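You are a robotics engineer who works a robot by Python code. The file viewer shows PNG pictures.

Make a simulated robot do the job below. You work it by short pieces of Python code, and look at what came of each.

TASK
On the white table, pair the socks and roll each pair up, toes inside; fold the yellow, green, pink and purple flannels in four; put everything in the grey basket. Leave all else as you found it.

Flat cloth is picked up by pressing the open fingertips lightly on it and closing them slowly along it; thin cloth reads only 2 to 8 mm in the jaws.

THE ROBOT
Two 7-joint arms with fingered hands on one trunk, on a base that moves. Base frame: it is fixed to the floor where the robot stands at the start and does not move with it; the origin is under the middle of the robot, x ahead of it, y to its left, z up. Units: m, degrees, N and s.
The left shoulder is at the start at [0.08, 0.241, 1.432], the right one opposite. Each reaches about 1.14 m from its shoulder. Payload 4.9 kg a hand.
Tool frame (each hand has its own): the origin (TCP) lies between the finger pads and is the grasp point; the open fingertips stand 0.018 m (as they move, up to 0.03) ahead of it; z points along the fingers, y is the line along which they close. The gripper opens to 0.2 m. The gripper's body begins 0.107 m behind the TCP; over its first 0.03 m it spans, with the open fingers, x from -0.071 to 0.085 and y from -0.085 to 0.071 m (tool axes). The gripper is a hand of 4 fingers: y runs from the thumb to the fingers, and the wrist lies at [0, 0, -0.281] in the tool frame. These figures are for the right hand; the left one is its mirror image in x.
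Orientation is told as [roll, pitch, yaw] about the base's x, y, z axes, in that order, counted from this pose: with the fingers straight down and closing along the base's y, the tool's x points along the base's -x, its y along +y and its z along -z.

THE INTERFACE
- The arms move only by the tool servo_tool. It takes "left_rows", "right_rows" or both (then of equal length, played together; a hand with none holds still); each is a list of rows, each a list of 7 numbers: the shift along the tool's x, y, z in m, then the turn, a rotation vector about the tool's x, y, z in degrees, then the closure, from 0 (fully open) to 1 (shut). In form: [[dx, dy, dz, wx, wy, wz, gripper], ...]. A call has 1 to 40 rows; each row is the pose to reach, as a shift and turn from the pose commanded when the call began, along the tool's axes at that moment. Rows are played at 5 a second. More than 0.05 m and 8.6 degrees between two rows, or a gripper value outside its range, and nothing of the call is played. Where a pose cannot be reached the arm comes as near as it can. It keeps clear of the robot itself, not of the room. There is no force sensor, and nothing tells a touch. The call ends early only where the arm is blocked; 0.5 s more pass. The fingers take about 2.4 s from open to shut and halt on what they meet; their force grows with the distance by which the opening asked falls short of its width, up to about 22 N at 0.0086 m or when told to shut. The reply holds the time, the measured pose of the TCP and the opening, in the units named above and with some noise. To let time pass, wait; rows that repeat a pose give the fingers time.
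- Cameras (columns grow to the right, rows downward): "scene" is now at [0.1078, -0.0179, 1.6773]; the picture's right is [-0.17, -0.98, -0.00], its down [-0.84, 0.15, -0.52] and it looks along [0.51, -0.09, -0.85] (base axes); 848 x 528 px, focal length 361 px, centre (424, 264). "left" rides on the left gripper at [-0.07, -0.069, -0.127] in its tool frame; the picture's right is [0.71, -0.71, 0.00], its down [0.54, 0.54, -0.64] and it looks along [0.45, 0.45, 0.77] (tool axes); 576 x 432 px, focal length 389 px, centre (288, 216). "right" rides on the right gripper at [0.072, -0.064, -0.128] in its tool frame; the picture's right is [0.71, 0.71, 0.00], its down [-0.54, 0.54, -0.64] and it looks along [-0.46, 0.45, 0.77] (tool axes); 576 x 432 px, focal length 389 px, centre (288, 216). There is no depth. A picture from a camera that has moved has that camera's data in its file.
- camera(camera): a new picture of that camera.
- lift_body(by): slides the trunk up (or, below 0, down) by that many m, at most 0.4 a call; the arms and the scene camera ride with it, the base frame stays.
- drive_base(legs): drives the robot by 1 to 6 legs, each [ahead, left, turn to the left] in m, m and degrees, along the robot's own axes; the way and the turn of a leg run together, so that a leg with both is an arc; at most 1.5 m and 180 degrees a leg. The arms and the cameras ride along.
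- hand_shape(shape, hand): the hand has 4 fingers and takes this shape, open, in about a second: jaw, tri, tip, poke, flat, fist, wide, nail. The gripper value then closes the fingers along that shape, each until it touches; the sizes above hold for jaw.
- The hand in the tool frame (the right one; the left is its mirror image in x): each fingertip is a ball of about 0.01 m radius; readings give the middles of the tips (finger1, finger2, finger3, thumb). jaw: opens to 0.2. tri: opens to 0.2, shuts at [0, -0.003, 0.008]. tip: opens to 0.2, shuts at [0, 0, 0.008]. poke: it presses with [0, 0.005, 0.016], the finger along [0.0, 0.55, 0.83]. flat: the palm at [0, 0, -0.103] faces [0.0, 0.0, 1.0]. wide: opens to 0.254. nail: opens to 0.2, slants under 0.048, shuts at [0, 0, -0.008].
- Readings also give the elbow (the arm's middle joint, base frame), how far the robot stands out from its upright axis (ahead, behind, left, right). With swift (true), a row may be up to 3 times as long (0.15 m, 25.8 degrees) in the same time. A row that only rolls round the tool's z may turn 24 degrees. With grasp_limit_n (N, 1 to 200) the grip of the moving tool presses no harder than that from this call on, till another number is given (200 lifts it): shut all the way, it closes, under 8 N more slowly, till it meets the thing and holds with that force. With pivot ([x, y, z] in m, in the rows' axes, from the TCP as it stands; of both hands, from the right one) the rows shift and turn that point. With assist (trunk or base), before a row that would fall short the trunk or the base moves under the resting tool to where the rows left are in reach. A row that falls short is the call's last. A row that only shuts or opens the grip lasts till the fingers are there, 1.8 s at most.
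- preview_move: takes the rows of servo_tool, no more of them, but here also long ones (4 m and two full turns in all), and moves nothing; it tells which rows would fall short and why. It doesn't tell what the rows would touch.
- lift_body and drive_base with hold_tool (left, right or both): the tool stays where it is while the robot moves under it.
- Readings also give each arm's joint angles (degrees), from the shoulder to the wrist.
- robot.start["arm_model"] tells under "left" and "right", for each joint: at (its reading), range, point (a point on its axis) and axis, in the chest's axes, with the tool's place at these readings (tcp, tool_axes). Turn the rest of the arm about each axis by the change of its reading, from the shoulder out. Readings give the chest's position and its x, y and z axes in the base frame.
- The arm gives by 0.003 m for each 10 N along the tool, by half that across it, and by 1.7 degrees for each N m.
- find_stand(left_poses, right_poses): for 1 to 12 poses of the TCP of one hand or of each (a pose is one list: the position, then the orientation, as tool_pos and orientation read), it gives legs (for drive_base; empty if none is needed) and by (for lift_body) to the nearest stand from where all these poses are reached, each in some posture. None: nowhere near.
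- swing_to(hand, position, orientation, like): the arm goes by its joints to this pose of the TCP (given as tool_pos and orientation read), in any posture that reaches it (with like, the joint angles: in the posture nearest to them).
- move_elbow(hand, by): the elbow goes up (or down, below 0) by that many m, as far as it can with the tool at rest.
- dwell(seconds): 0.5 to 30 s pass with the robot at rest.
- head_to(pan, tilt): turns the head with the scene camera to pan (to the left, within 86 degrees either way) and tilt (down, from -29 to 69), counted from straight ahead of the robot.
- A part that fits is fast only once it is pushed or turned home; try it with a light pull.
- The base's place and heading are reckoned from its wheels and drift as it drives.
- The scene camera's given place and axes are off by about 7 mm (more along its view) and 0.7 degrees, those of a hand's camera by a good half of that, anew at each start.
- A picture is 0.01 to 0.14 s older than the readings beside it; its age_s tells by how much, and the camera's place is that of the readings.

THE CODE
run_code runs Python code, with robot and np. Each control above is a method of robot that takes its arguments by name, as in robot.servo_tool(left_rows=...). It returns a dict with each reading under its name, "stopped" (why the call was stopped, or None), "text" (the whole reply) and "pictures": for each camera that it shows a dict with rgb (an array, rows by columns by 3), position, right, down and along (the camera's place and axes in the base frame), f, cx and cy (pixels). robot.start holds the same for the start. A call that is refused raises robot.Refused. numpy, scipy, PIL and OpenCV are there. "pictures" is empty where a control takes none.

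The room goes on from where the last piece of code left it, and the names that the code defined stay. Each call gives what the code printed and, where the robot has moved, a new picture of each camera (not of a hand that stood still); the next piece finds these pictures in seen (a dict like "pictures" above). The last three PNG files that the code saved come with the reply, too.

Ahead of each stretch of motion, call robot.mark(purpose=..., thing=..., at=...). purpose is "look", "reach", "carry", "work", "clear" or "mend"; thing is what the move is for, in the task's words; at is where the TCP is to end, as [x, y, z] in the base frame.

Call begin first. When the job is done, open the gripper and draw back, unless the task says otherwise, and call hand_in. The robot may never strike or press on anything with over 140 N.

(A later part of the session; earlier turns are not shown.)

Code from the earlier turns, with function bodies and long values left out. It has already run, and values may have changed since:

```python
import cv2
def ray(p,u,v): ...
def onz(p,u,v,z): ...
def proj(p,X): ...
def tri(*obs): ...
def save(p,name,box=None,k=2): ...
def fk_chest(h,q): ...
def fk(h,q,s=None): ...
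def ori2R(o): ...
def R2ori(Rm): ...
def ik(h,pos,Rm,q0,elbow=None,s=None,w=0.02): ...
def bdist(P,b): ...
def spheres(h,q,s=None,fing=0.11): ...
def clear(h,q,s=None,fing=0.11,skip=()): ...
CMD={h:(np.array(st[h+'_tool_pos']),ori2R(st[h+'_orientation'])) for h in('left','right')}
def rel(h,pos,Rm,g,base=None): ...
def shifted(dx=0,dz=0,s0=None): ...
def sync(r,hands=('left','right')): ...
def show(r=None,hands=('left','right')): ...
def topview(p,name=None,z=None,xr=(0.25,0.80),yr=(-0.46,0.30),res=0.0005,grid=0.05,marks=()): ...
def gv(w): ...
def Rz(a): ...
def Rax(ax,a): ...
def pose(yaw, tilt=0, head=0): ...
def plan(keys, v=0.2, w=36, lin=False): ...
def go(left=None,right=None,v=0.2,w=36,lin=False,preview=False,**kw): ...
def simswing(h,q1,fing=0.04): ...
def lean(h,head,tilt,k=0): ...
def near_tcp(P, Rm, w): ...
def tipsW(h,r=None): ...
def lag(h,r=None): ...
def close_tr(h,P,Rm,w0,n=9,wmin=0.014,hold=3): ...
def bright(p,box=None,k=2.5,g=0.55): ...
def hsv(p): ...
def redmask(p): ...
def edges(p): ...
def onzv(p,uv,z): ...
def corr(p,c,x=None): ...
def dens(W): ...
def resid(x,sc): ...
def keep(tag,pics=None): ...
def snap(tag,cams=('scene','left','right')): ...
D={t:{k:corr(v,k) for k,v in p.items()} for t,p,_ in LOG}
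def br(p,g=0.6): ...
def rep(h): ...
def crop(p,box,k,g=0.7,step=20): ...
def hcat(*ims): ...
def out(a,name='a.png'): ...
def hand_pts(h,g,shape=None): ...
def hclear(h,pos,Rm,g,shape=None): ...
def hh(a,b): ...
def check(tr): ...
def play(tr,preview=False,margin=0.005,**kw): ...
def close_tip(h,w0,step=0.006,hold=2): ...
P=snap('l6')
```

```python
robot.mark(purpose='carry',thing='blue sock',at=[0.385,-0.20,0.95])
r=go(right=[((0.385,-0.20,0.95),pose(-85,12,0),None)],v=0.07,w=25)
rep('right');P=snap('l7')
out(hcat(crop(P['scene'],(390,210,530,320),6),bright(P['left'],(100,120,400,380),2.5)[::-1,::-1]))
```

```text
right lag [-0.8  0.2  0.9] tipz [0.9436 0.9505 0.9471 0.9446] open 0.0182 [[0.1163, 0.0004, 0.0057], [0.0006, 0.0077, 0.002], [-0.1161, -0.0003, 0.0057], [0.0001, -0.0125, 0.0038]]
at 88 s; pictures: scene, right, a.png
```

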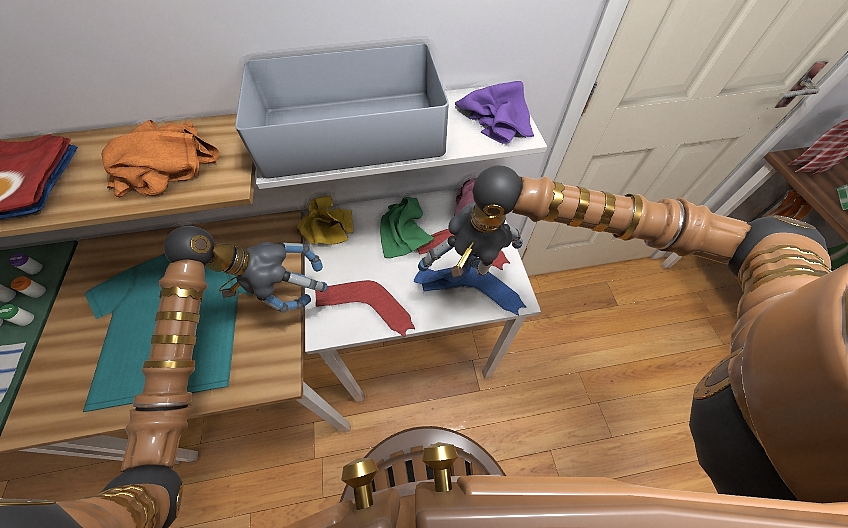

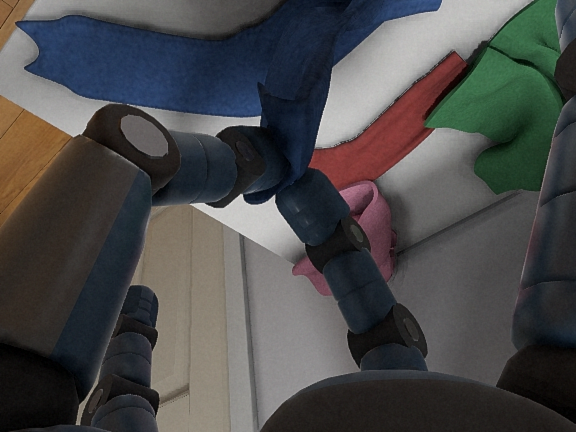

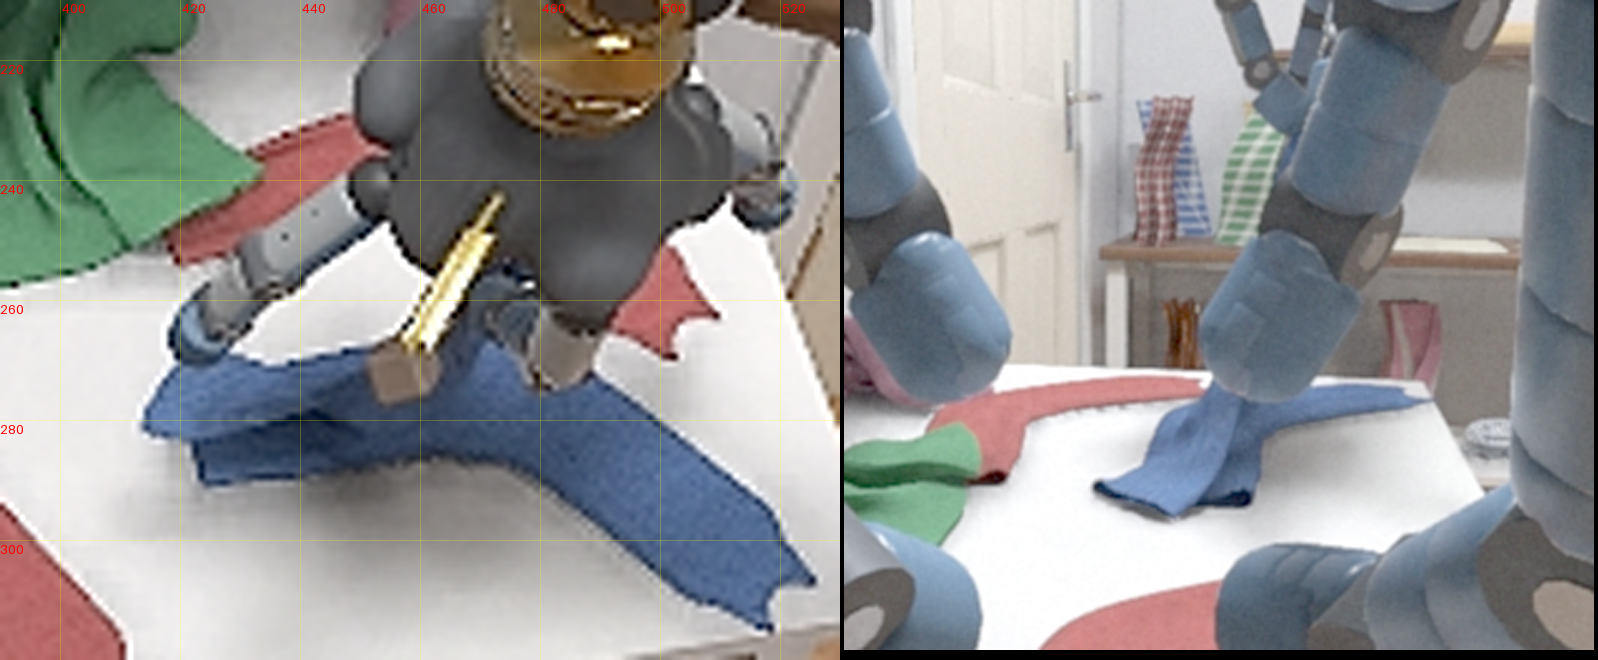

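```python
robot.mark(purpose='carry',thing='blue sock',at=[0.345,-0.305,0.80])
r=go(right=[((0.372,-0.265,0.895),pose(-95,5,0),None),((0.345,-0.305,0.805),pose(-105),None)],v=0.07,w=25)
rep('right');P=snap('l8')
topview(br(P['right']),'b.png',z=0.77,xr=(0.26,0.54),yr=(-0.41,-0.03),res=0.0004,grid=0.02)
out(hcat(crop(P['scene'],(400,220,540,330),6),bright(P['left'],(100,120,400,380),2.5)[::-1,::-1]))
```

```text
near: {('right', 'table'): (0.024, 'finger', 14)}
right lag [-0.6  0.   0.8] tipz [0.7999 0.8038 0.8003 0.802 ] open 0.0182 [[0.1163, 0.0004, 0.0057], [0.0006, 0.0077, 0.002], [-0.1161, -0.0003, 0.0057], [0.0001, -0.0125, 0.0038]]
at 92 s; pictures: scene, right, b.png, a.png
```

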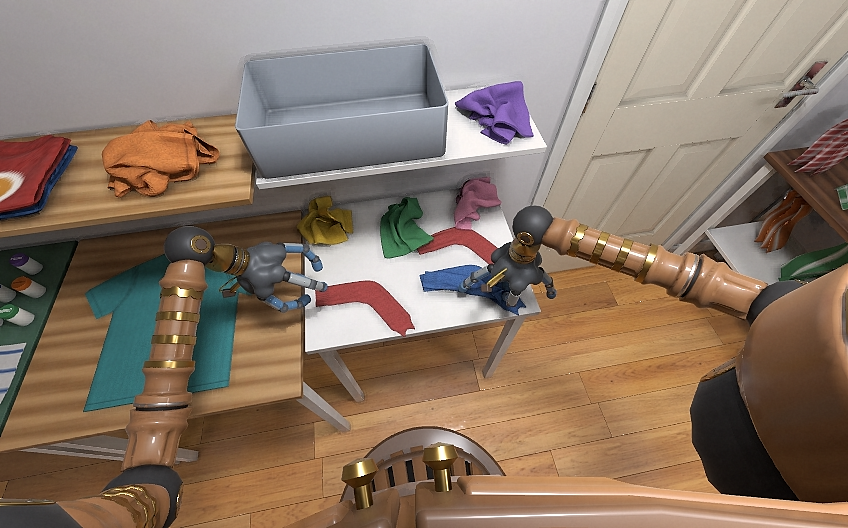

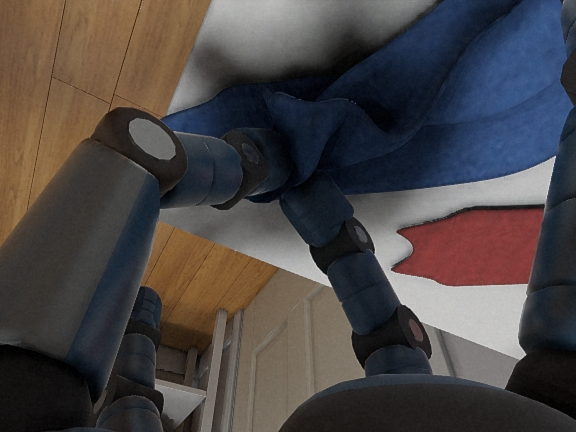

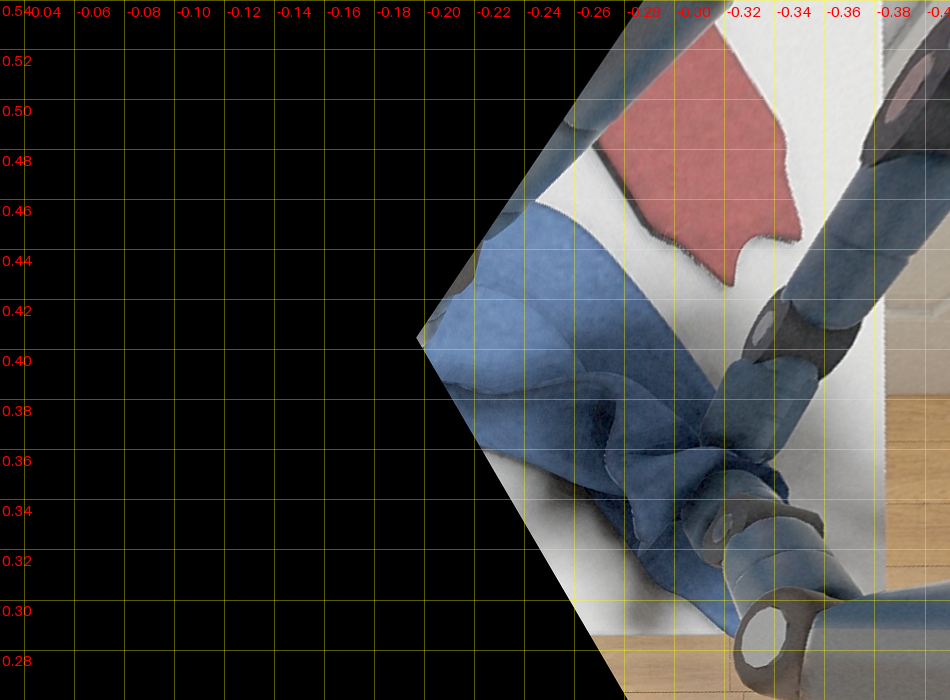

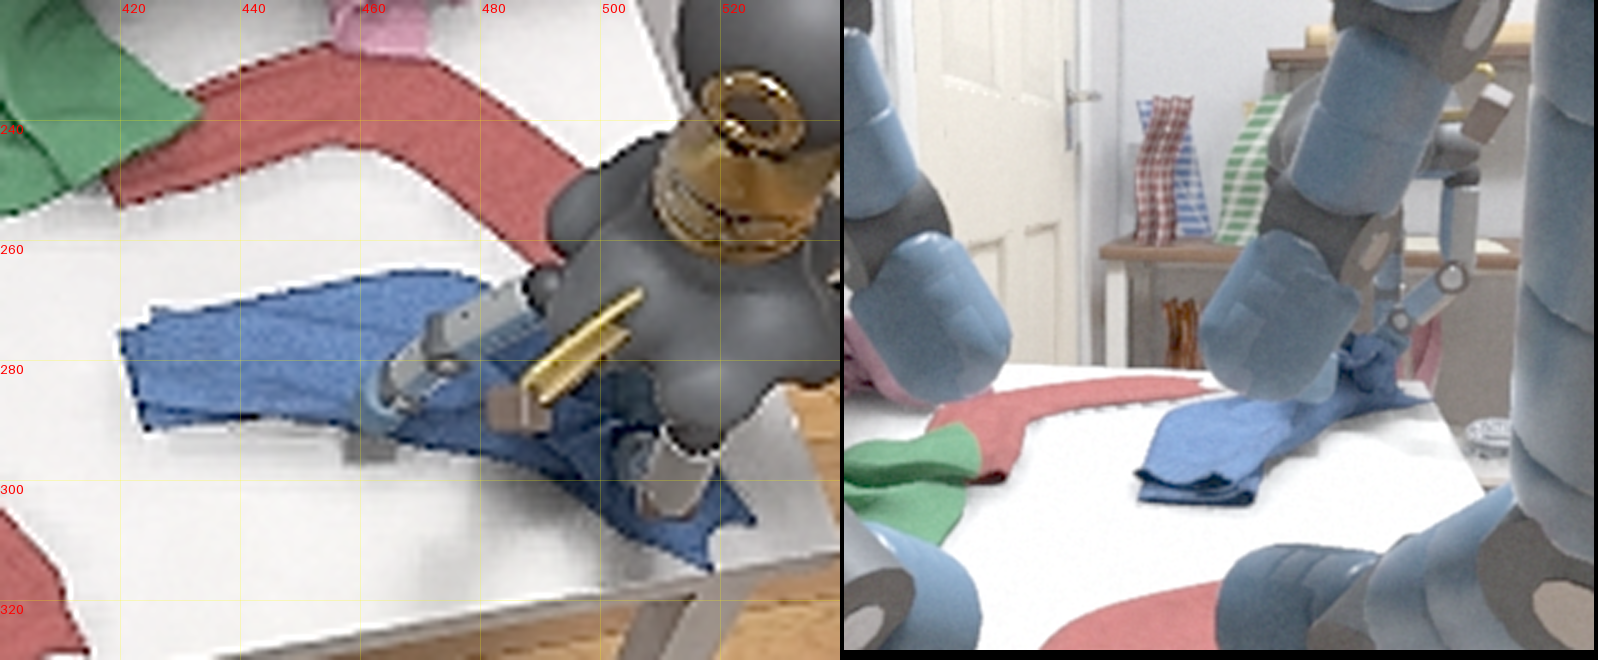

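```python
out(bright(P['right'],(150,0,576,260),3.4,0.5))
```

```text
at 92 s; pictures: a.png
```

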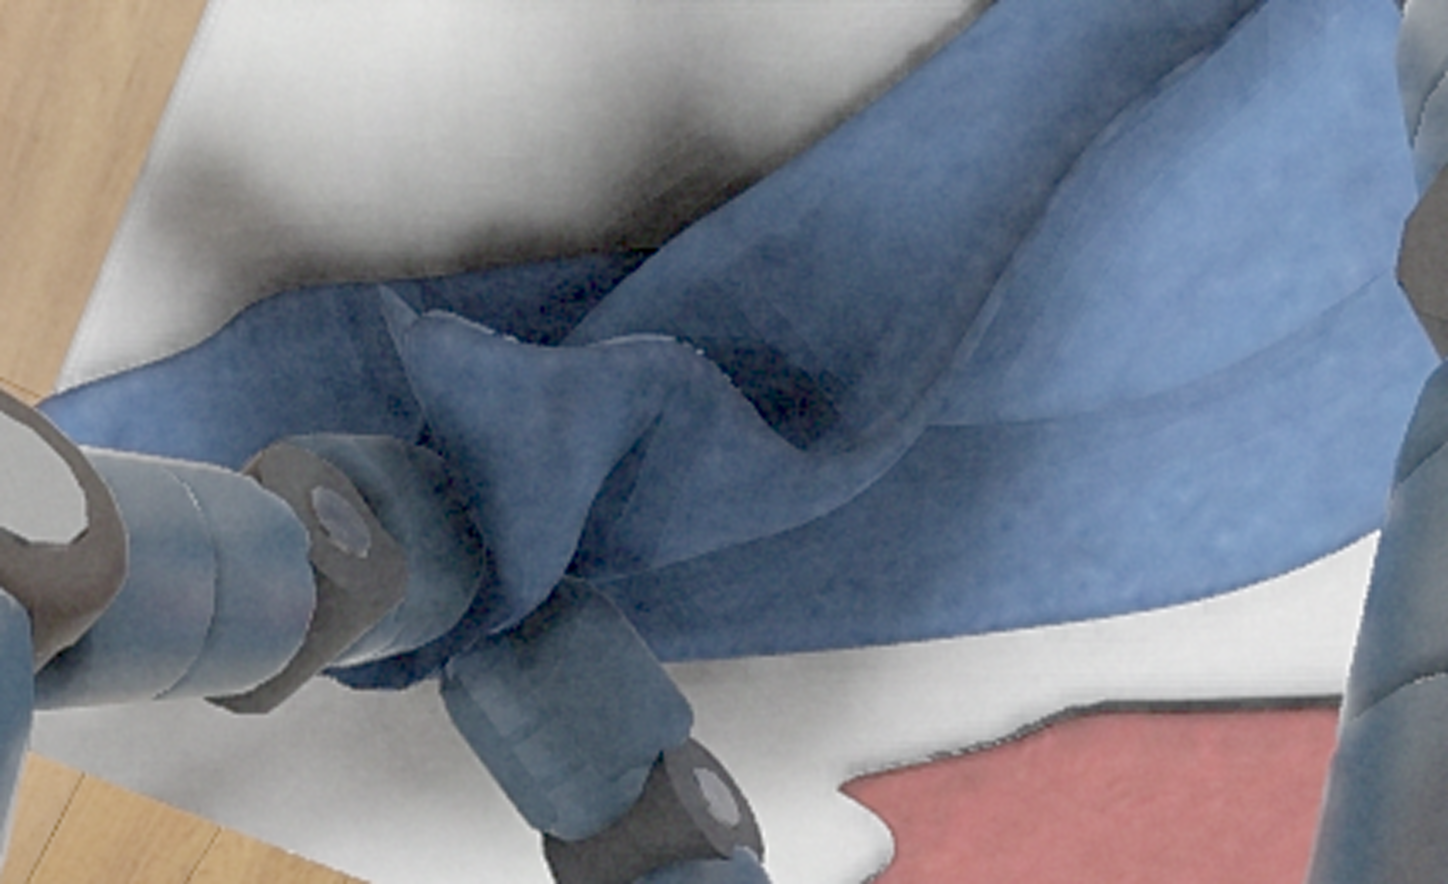

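```python
robot.mark(purpose='carry',thing='blue sock',at=[0.36,-0.303,0.792])
r=go(right=[((0.36,-0.303,0.792),None,None)],v=0.05)
robot.mark(purpose='clear',thing='blue sock',at=[0.36,-0.30,0.90])
r=go(right=[(None,None,gv(0.05),0.8),((0.36,-0.303,0.83),None,gv(0.07)),((0.37,-0.27,0.91),pose(-70),gv(0.09))],v=0.12)
P=snap('rel1',('scene','right'))
topview(br(P['right']),'b.png',z=0.77,xr=(0.26,0.54),yr=(-0.41,-0.03),res=0.0004,grid=0.02)
```

```text
near: {('right', 'table'): (0.011, 'finger', 1)}
near: {('right', 'table'): (0.011, 'finger', 0)}
at 97 s; pictures: scene, right, b.png
```

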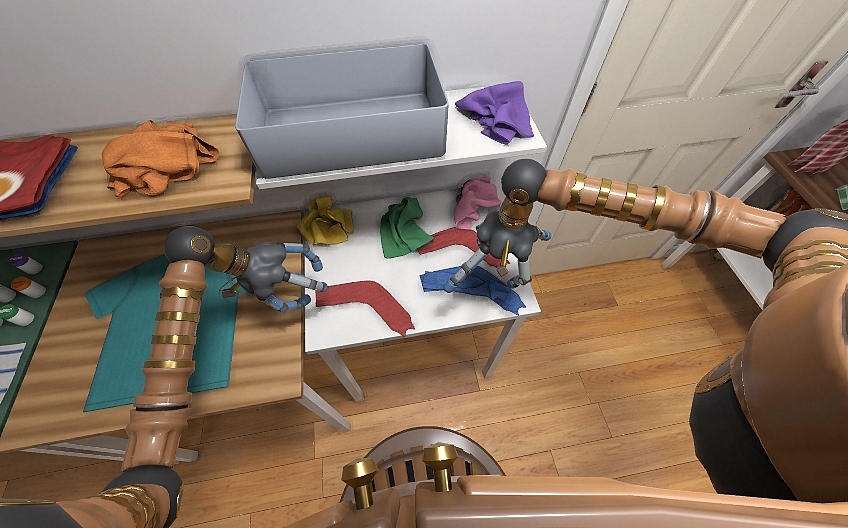

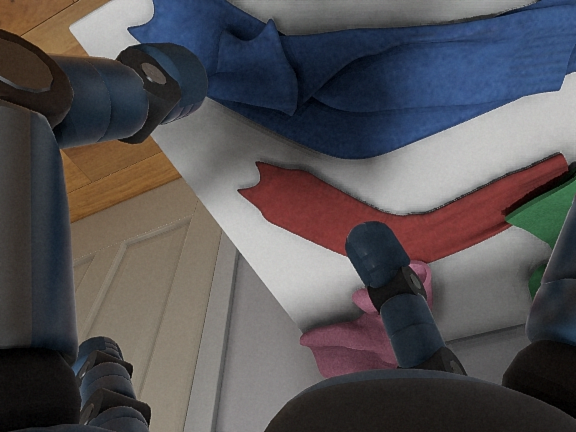

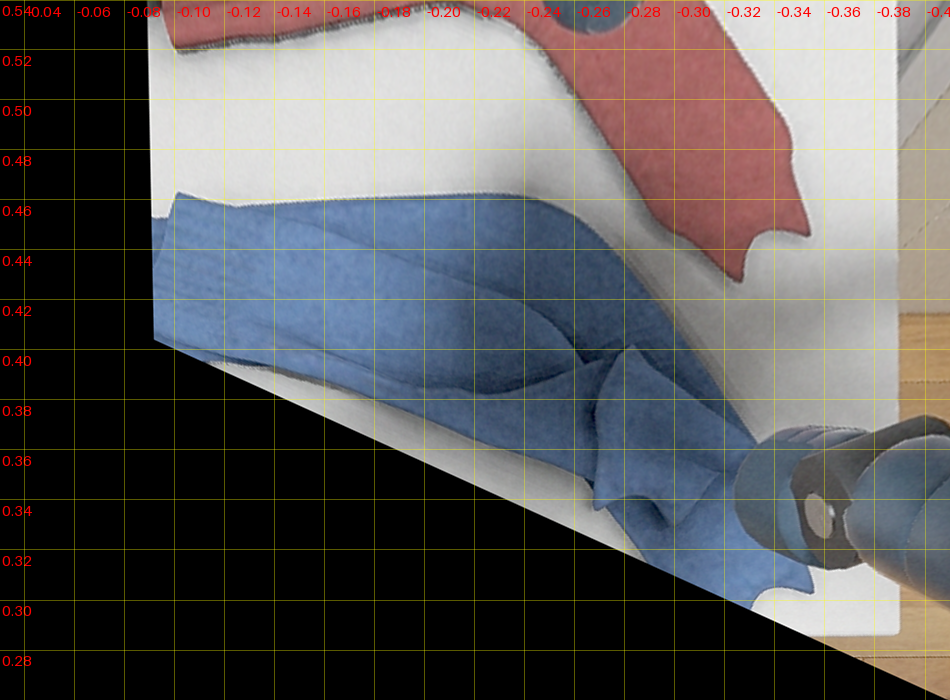

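```python
P=snap('rel1b')
def enh(p,box,k,step=20):
    a=p['rgb'][box[1]:box[3],box[0]:box[2]];lab=cv2.cvtColor(np.ascontiguousarray(a),cv2.COLOR_RGB2LAB)
    lab[...,0]=cv2.createCLAHE(3.0,(2,2)).apply(lab[...,0]);q=dict(p);full=p['rgb'].copy();full[box[1]:box[3],box[0]:box[2]]=cv2.cvtColor(lab,cv2.COLOR_LAB2RGB);q['rgb']=full
    return crop(q,box,k,0.8,step)
out(hcat(enh(P['scene'],(450,255,540,325),8,10),enh(P['right'],(180,0,400,170),4)))
out(enh(P['left'],(150,150,300,250),7,10)[:],'b.png')
```

```text
at 97 s; pictures: a.png, b.png
```

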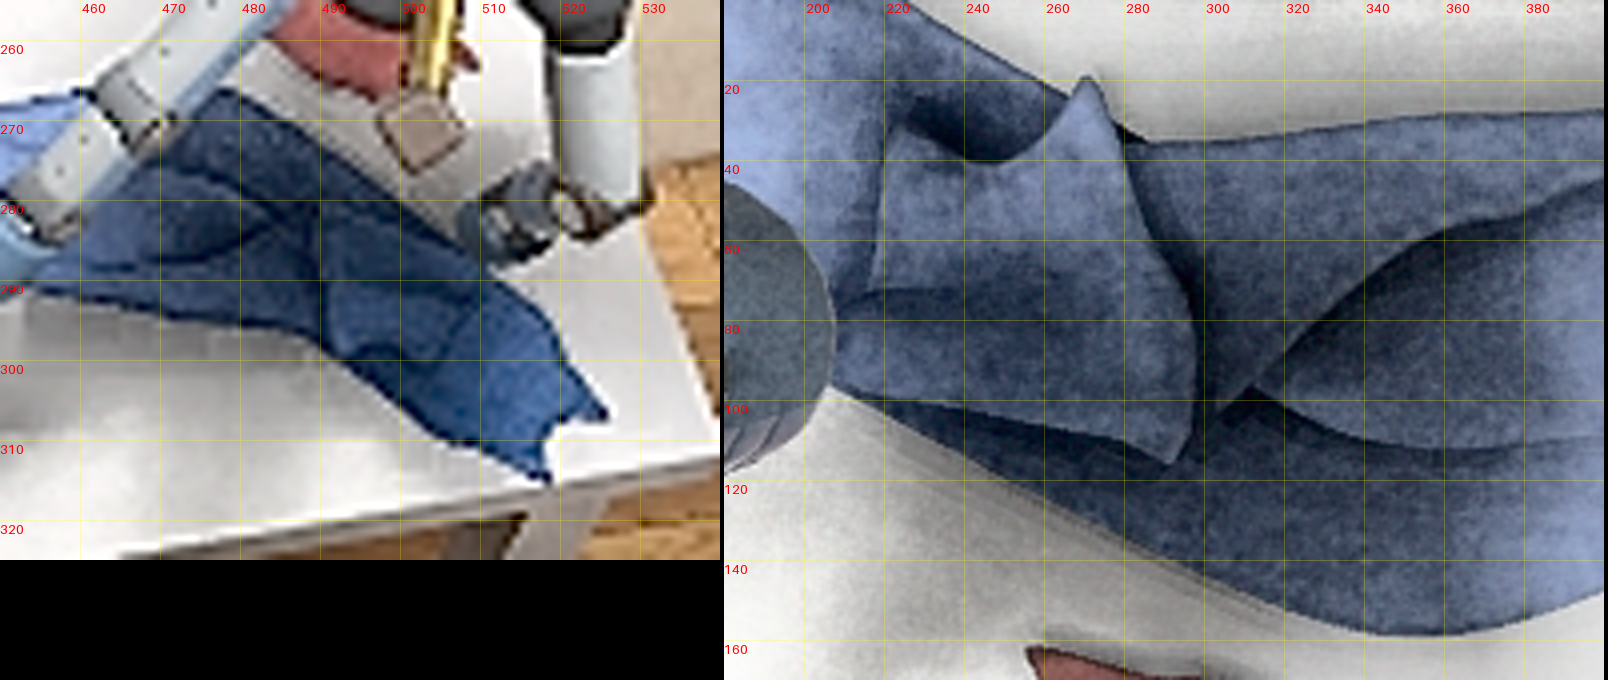

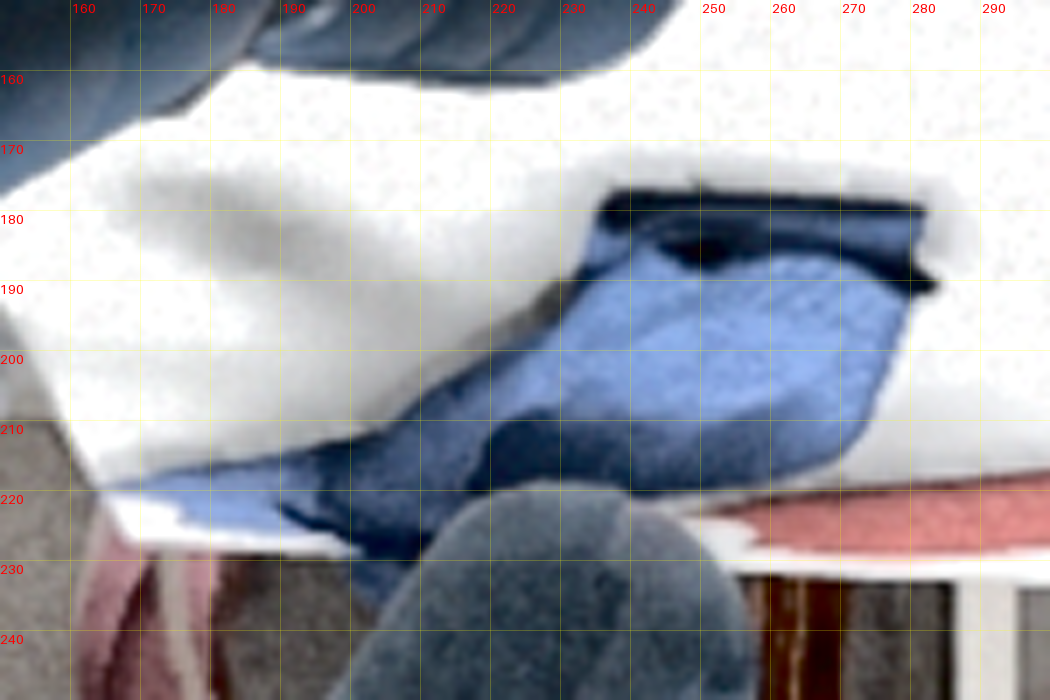

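```python
print(tri((P['right'],270.5,19),(P['left'],190,222),(P['scene'],493,302)))
print(tri((P['right'],224,31),(P['scene'],505,302)))
print(tri((P['right'],292,115),(P['scene'],489.5,280.5)))
for z in(0.78,0.79,0.80): print(z,[onz(P['right'],u,v,z)[:2] for u,v in((270.5,19),(224,31),(292,115),(204,85),(250,75))])
```

```text
(array([ 0.3365, -0.2692,  0.7773]), [0.0028, 0.0034, 0.002])
(array([ 0.3265, -0.2977,  0.7854]), [0.0027, 0.0027])
(array([ 0.402 , -0.2808,  0.7735]), [0.0021, 0.0021])
0.78 [array([ 0.3339, -0.2668]), array([ 0.3281, -0.2963]), array([ 0.3972, -0.2806]), array([ 0.3523, -0.3263]), array([ 0.3592, -0.2945])]
0.79 [array([ 0.3319, -0.2654]), array([ 0.3263, -0.2938]), array([ 0.3928, -0.2787]), array([ 0.3496, -0.3227]), array([ 0.3562, -0.2921])]
0.8 [array([ 0.3299, -0.264 ]), array([ 0.3245, -0.2913]), array([ 0.3883, -0.2768]), array([ 0.3469, -0.319 ]), array([ 0.3533, -0.2896])]
at 97 s; pictures: none, as the robot has not moved
```

```python
robot.mark(purpose='mend',thing='blue sock',at=[0.305,-0.333,0.786])
r=go(right=[((0.347,-0.287,0.815),None,gv(0.006)),((0.347,-0.287,0.786),None,None,0.6)],v=0.1)
rep('right')
r=go(right=[((0.325,-0.312,0.785),None,None,1.0)],v=0.04)
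rep('right');P=snap('drag1',('scene','right'))
out(hcat(enh(P['scene'],(410,250,550,330),6,10),enh(P['right'],(130,0,500,250),2.2)))
```

```text
near: {('right', 'table'): (0.005, 'finger', 8)}
right lag [-1.   0.3  0. ] tipz [0.7989 0.7793 0.7964 0.7795] open 0.0099 [[0.1452, 0.0002, -0.0129], [-0.0003, 0.0105, 0.0067], [-0.1417, 0.0004, -0.0104], [-0.0001, -0.0125, 0.0065]]
near: {('right', 'table'): (0.004, 'finger', 3)}
right lag [-1.1  1.   0.9] tipz [0.7992 0.7774 0.7988 0.7787] open 0.0066 [[0.1449, -0.0003, -0.0136], [0.0006, 0.0131, 0.0085], [-0.146, -0.0001, -0.0126], [0.0001, -0.013, 0.0072]]
at 101 s; pictures: scene, right, a.png
```

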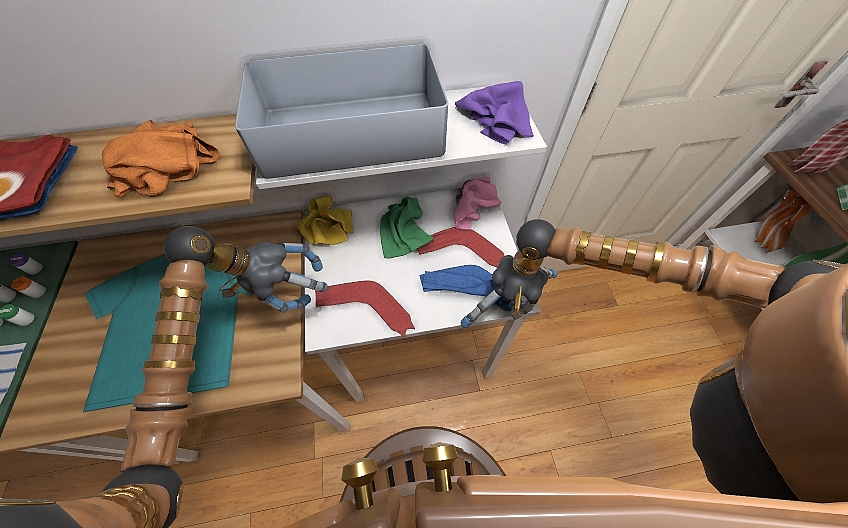

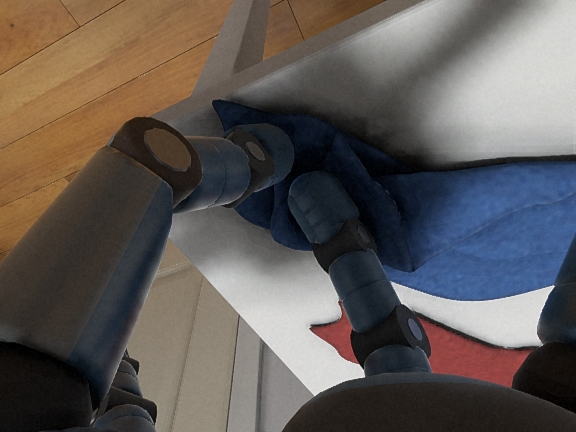

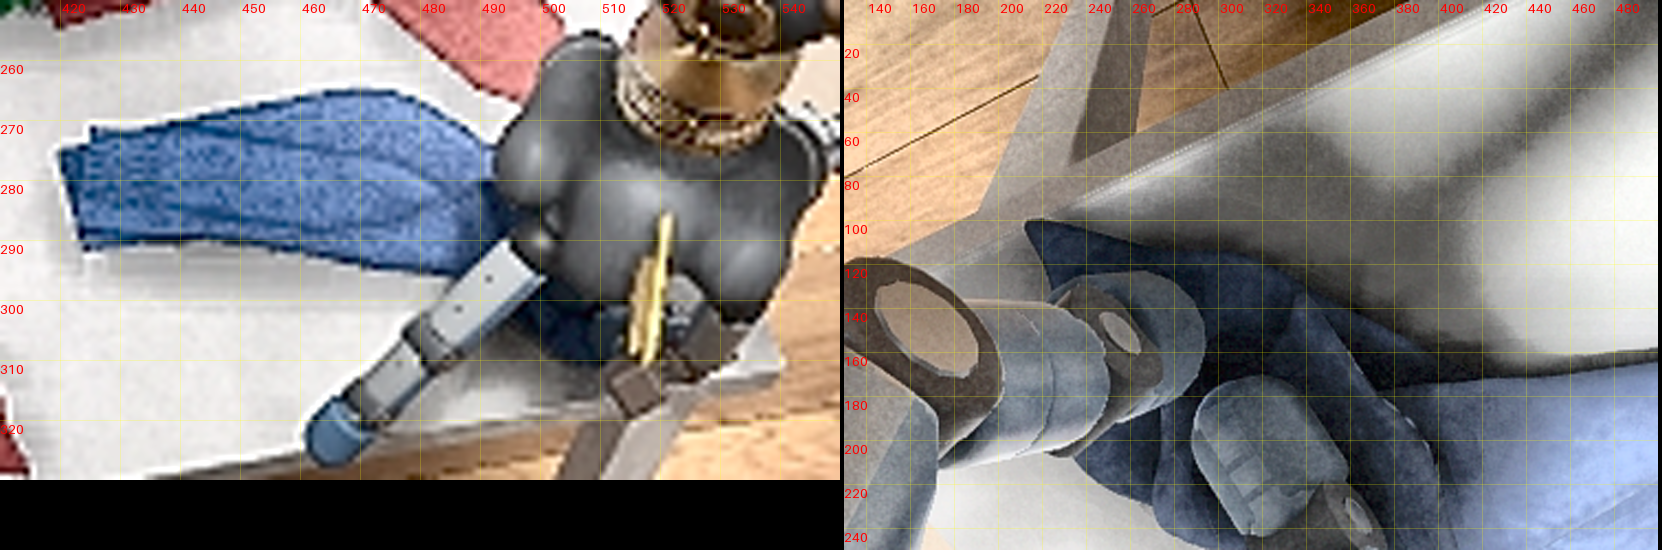

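```python
r=go(right=[((0.303,-0.338,0.784),None,None,1.0)],v=0.04)
robot.mark(purpose='clear',thing='blue sock',at=[0.32,-0.32,0.88])
r=go(right=[((0.303,-0.338,0.81),None,None),((0.31,-0.32,0.88),pose(-56),gv(0.08))],v=0.12)
P=snap('drag2',('scene','right'))
def enhp(p):
    lab=cv2.cvtColor(np.ascontiguousarray(p['rgb']),cv2.COLOR_RGB2LAB);lab[...,0]=cv2.createCLAHE(2.5,(4,4)).apply(lab[...,0]);q=dict(p);q['rgb']=cv2.cvtColor(lab,cv2.COLOR_LAB2RGB);return br(q,0.75)
topview(enhp(P['right']),'b.png',z=0.772,xr=(0.26,0.50),yr=(-0.41,-0.07),res=0.0003,grid=0.02)
```

```text
near: {('right', 'table'): (0.003, 'finger', 3)}
near: {('right', 'table'): (0.016, 'finger', 0)}
at 104 s; pictures: scene, right, b.png
```

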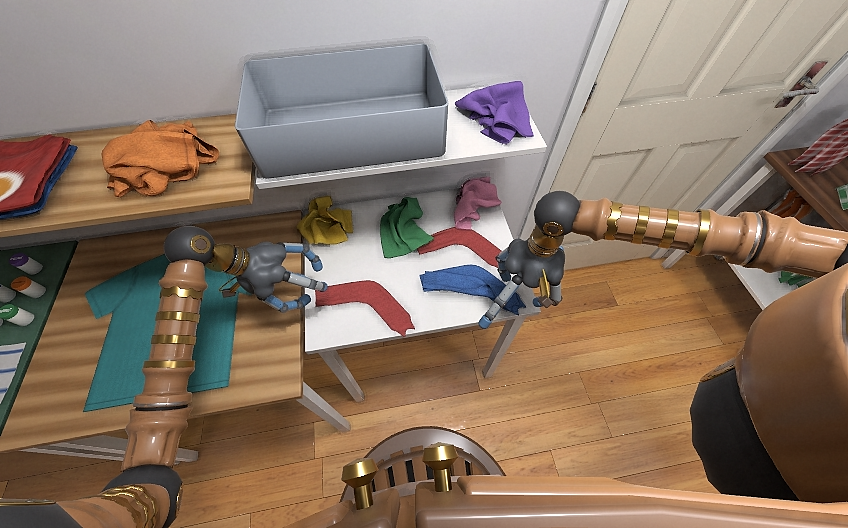

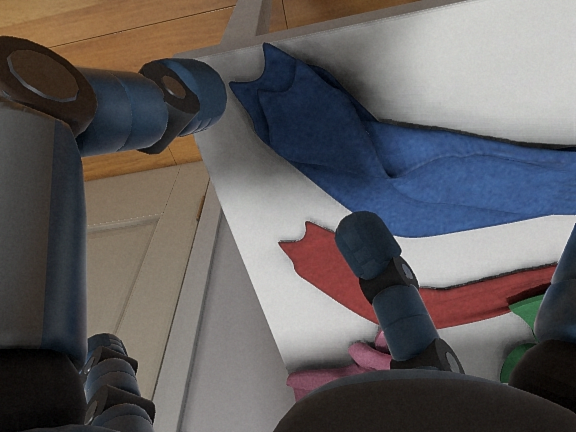

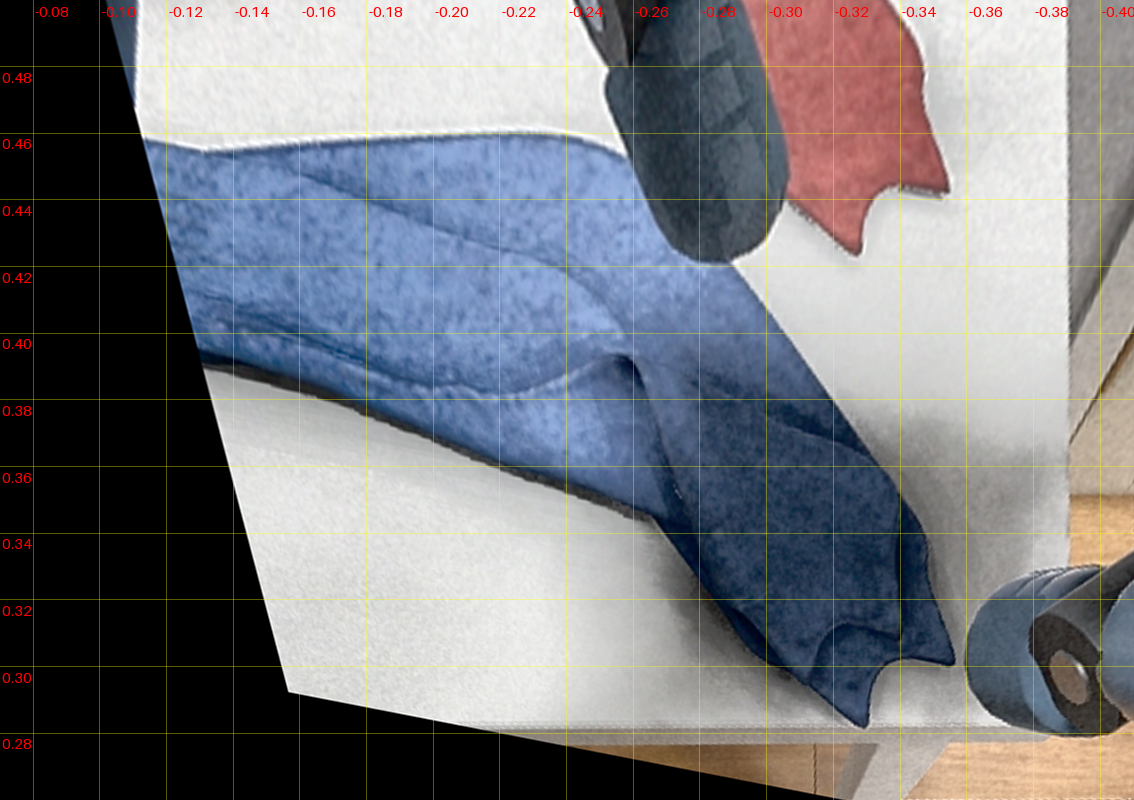

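```python
def two(Tt,Tf,g=None):
    Tt=np.array(Tt,float);Tf=np.array(Tf,float);y=Tf-Tt;d=np.linalg.norm(y);y/=d
    x=np.cross(y,[0,0,-1.]);x/=np.linalg.norm(x);z=np.cross(x,y)
    return ((Tt+Tf)/2-0.008*z,np.array([x,y,z]).T,gv(d-0.02) if g is None else g)
def hv(a): return np.array([np.cos(np.radians(a)),np.sin(np.radians(a)),0.])
UP=np.array([0,0,1.])
f=hv(33.5);T=np.array([0.271,-0.355,0.756])
def Fz(d,z): 
    p=T+d*f;p[2]=z;return p
a=two(T+0.03*UP,Fz(0.088,0.80));b=two(T,Fz(0.088,0.7705))
robot.mark(purpose='reach',thing='toes of the blue socks',at=list(b[0]))
r=go(right=[a,(*b,0.8)],v=0.1);rep('right');print(tipsW('right'));snap('r1a',('right',))
robot.mark(purpose='work',thing='blue socks',at=list(two(T,Fz(0.06,0.7705))[0]))
r=play({'right':[two(T,Fz(d,0.7705)) for d in np.linspace(0.088,0.058,7)[1:]]});rep('right');print(tipsW('right'));P=snap('r1b',('right','scene'))
out(hcat(enh(D['r1a']['right'],(130,0,500,280),2.1),enh(P['right'],(130,0,500,280),2.1)))
```

```text
near: {('right', 'table'): (-0.002, 'finger', 7)}
right lag [-0.1  1.4  3.2] tipz [0.7852 0.7742 0.7853 0.7587] open 0.07 [[0.1438, 0.0005, -0.011], [0.0001, 0.0441, 0.0076], [-0.1432, 0.0002, -0.0111], [0.0001, -0.0435, 0.0084]]
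[[ 0.226  -0.2108  0.7852]
 [ 0.3438 -0.3052  0.7742]
 [ 0.3841 -0.4503  0.7853]
 [ 0.2719 -0.3528  0.7587]]
near: {('right', 'table'): (-0.002, 'finger', 0)}
right lag [-0.7  1.9  2.5] tipz [0.7852 0.7755 0.7852 0.76  ] open 0.0462 [[0.1458, -0.0001, -0.0118], [0.0002, 0.0328, 0.0064], [-0.145, -0.0005, -0.0125], [-0.0001, -0.0277, 0.0068]]
[[ 0.2097 -0.2185  0.7852]
 [ 0.3206 -0.3196  0.7755]
 [ 0.3701 -0.461   0.7852]
 [ 0.272  -0.3522  0.76  ]]
at 108 s; pictures: scene, right, a.png
```

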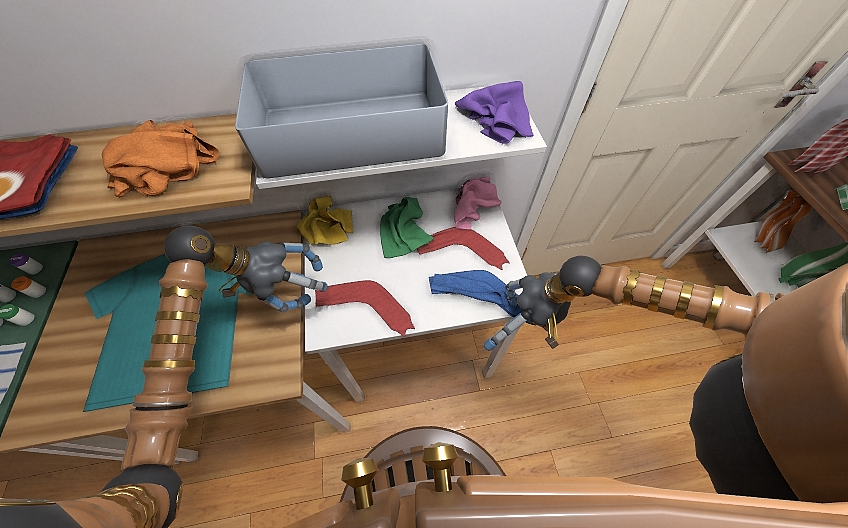

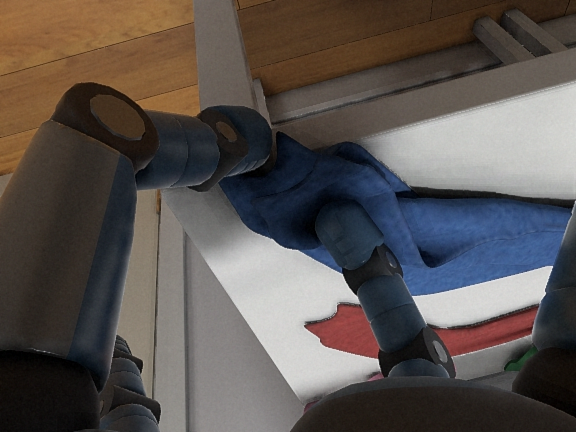

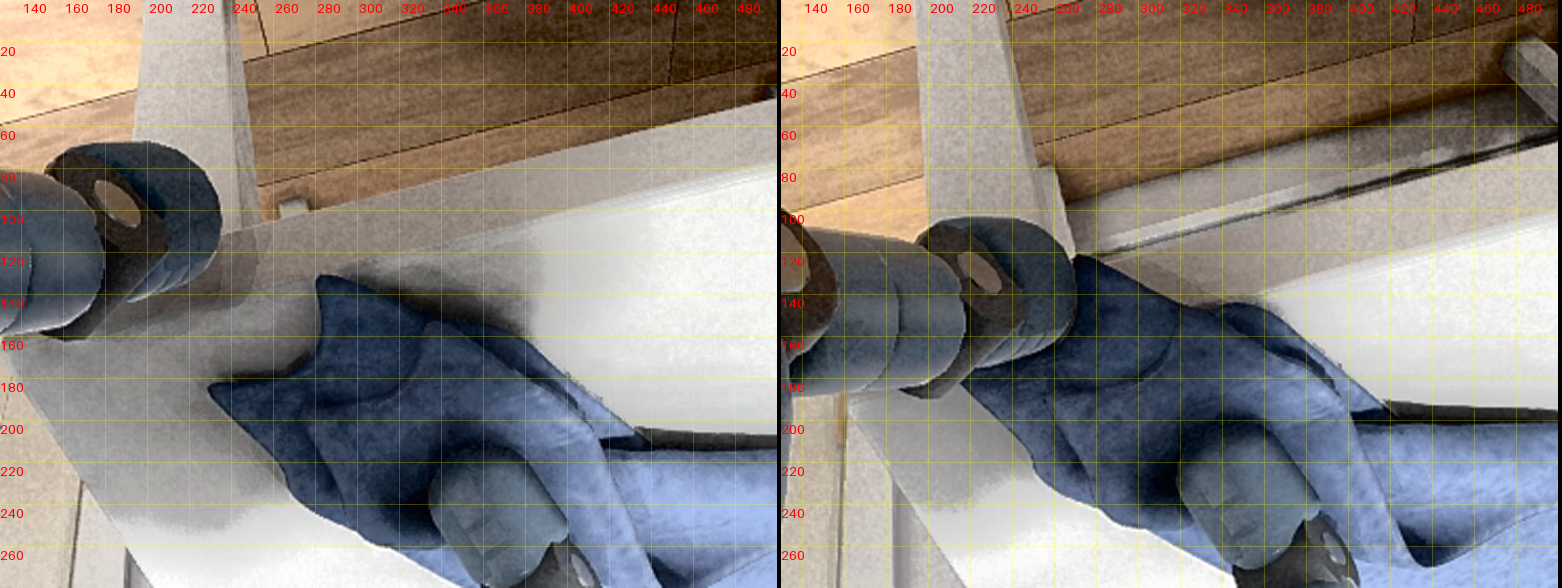

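```python
def Tz(z,d=0):
    p=T+d*f;p[2]=z;return p
tr=[two(Tz(zt),Fz(d,0.7705)) for zt,d in((0.750,0.056),(0.745,0.053),(0.742,0.048),(0.741,0.043),(0.741,0.038),(0.741,0.033),(0.741,0.028),(0.741,0.026))]
r=play({'right':tr});rep('right');print(tipsW('right'));snap('r1c',('right',))
tr=[two(Tz(zt),Fz(0.026,0.771)) for zt in(0.745,0.749,0.753,0.757)]
r=play({'right':tr});rep('right');print(tipsW('right'));P=snap('r1d',('right','scene'))
out(hcat(enh(D['r1c']['right'],(130,20,450,280),2.4),enh(P['right'],(130,20,450,280),2.4)))
```

```text
near: {('right', 'table'): (-0.002, 'finger', 0)}
right lag [-1.2  0.3  1.3] tipz [0.7719 0.7739 0.771  0.7438] open 0.0244 [[0.1456, 0.0001, -0.0136], [0.0001, 0.0226, 0.0081], [-0.1467, 0.0005, -0.0134], [-0.0006, -0.0184, 0.0071]]
[[ 0.1866 -0.2352  0.7719]
 [ 0.2931 -0.3391  0.7739]
 [ 0.3487 -0.4784  0.771 ]
 [ 0.2702 -0.355   0.7438]]
near: {('right', 'table'): (-0.002, 'finger', 0)}
right lag [-0.9  0.5  2.6] tipz [0.7838 0.7749 0.7809 0.7644] open 0.0129 [[0.1441, 0.0001, -0.0115], [0.0008, 0.0114, 0.0047], [-0.1403, -0.0001, -0.0084], [0.0003, -0.0103, 0.0049]]
[[ 0.1936 -0.2324  0.7838]
 [ 0.2876 -0.3419  0.7749]
 [ 0.352  -0.4685  0.7809]
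 [ 0.272  -0.3529  0.7644]]
at 113 s; pictures: scene, right, a.png
```

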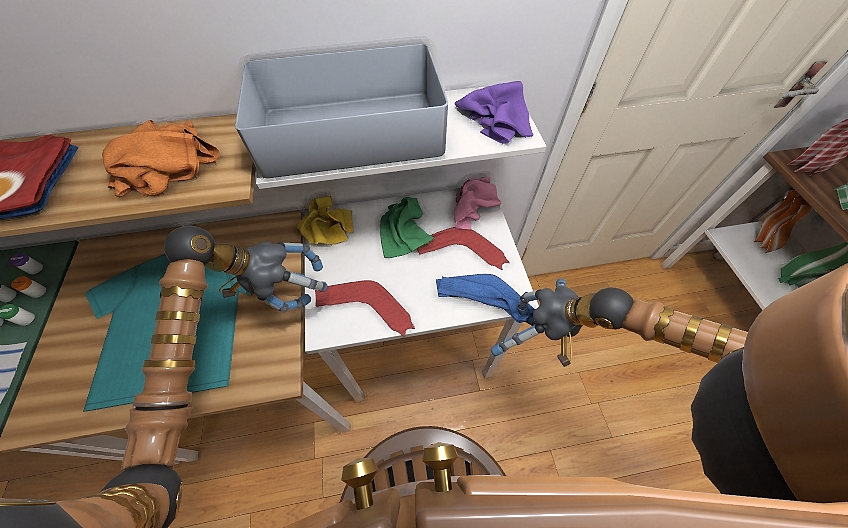

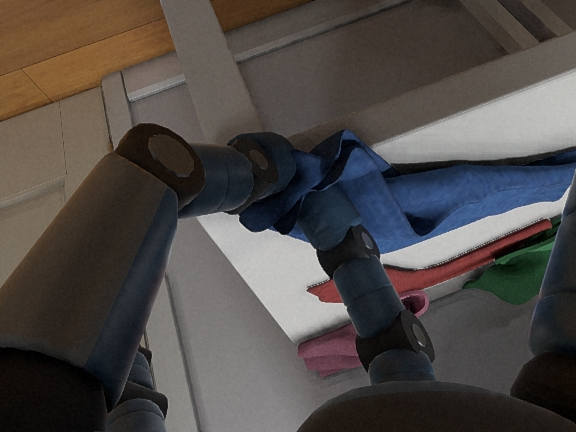

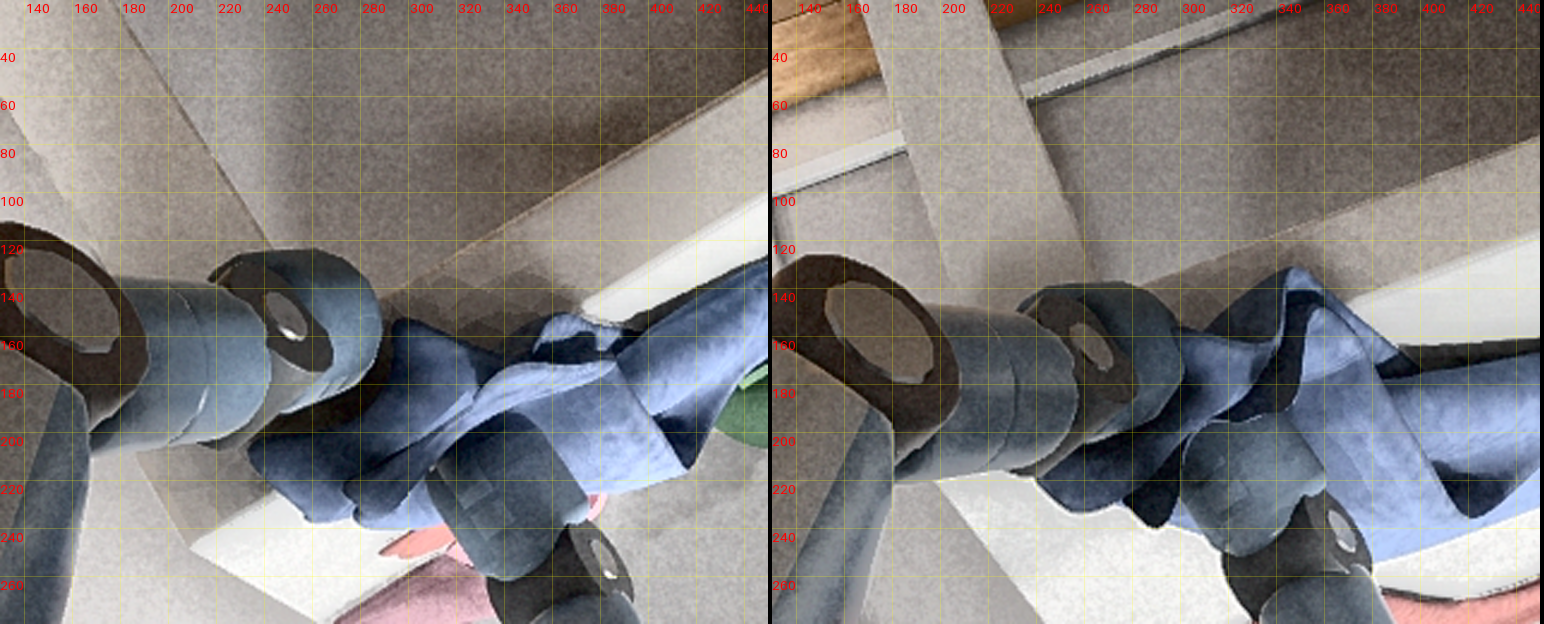

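```python
def rollpose(M,head,tilt):
    # pinch point M; closing line along 'head'; tilt>0: the hand leans ahead (wrist toward the cuffs)
    Rm=pose(head-90,-tilt,head);return (np.array(M,float)-0.005*Rm[:,2],Rm)
p,Rm=CMD['right'];M0=p+0.005*Rm[:,2];print(M0,R2ori(Rm))
k=[(p+0.003*UP,Rm,1.0,0.8)]
for d,z,t in((0.002,0.785,-15),(0.012,0.797,10),(0.024,0.801,32),(0.033,0.801,50)):
    M=M0+d*hv(38);M[2]=z;k.append((*rollpose(M,38,t),1.0))
tr=plan({'right':k},v=0.05,w=36)
play(tr,preview=True)
robot.mark(purpose='work',thing='blue socks',at=list(k[-1][0]))
r=play(tr);rep('right');show(hands=('right',));P=snap('r1e')
out(hcat(enh(P['scene'],(420,240,560,340),5,10),enh(P['right'],(130,0,500,280),2.4)))
```

```text
[ 0.2807 -0.3486  0.7666] [ 28.3008   0.     -56.5   ]
near: {('right', 'table'): (-0.002, 'finger', 0)}
preview: ['every row is in reach']
near: {('right', 'table'): (-0.002, 'finger', 0)}
right lag [-0.5  0.5  0.6] tipz [0.8004 0.791  0.8004 0.8036] open 0.0 [[0.1155, -0.0001, 0.0069], [0.0004, 0.0118, 0.0074], [-0.1163, 0.0, 0.0068], [0.0008, -0.0075, 0.0107]]
t 117.9 stopped None
right [0.3092, -0.3254, 0.8048] [-49.9, 0.0, -52.2] open 0.0 q [36.3, 65.6, -121.4, 78.1, 82.1, -104.7, 15.0] elb [0.251, -0.449, 1.228]
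at 118 s; pictures: scene, right, a.png
```

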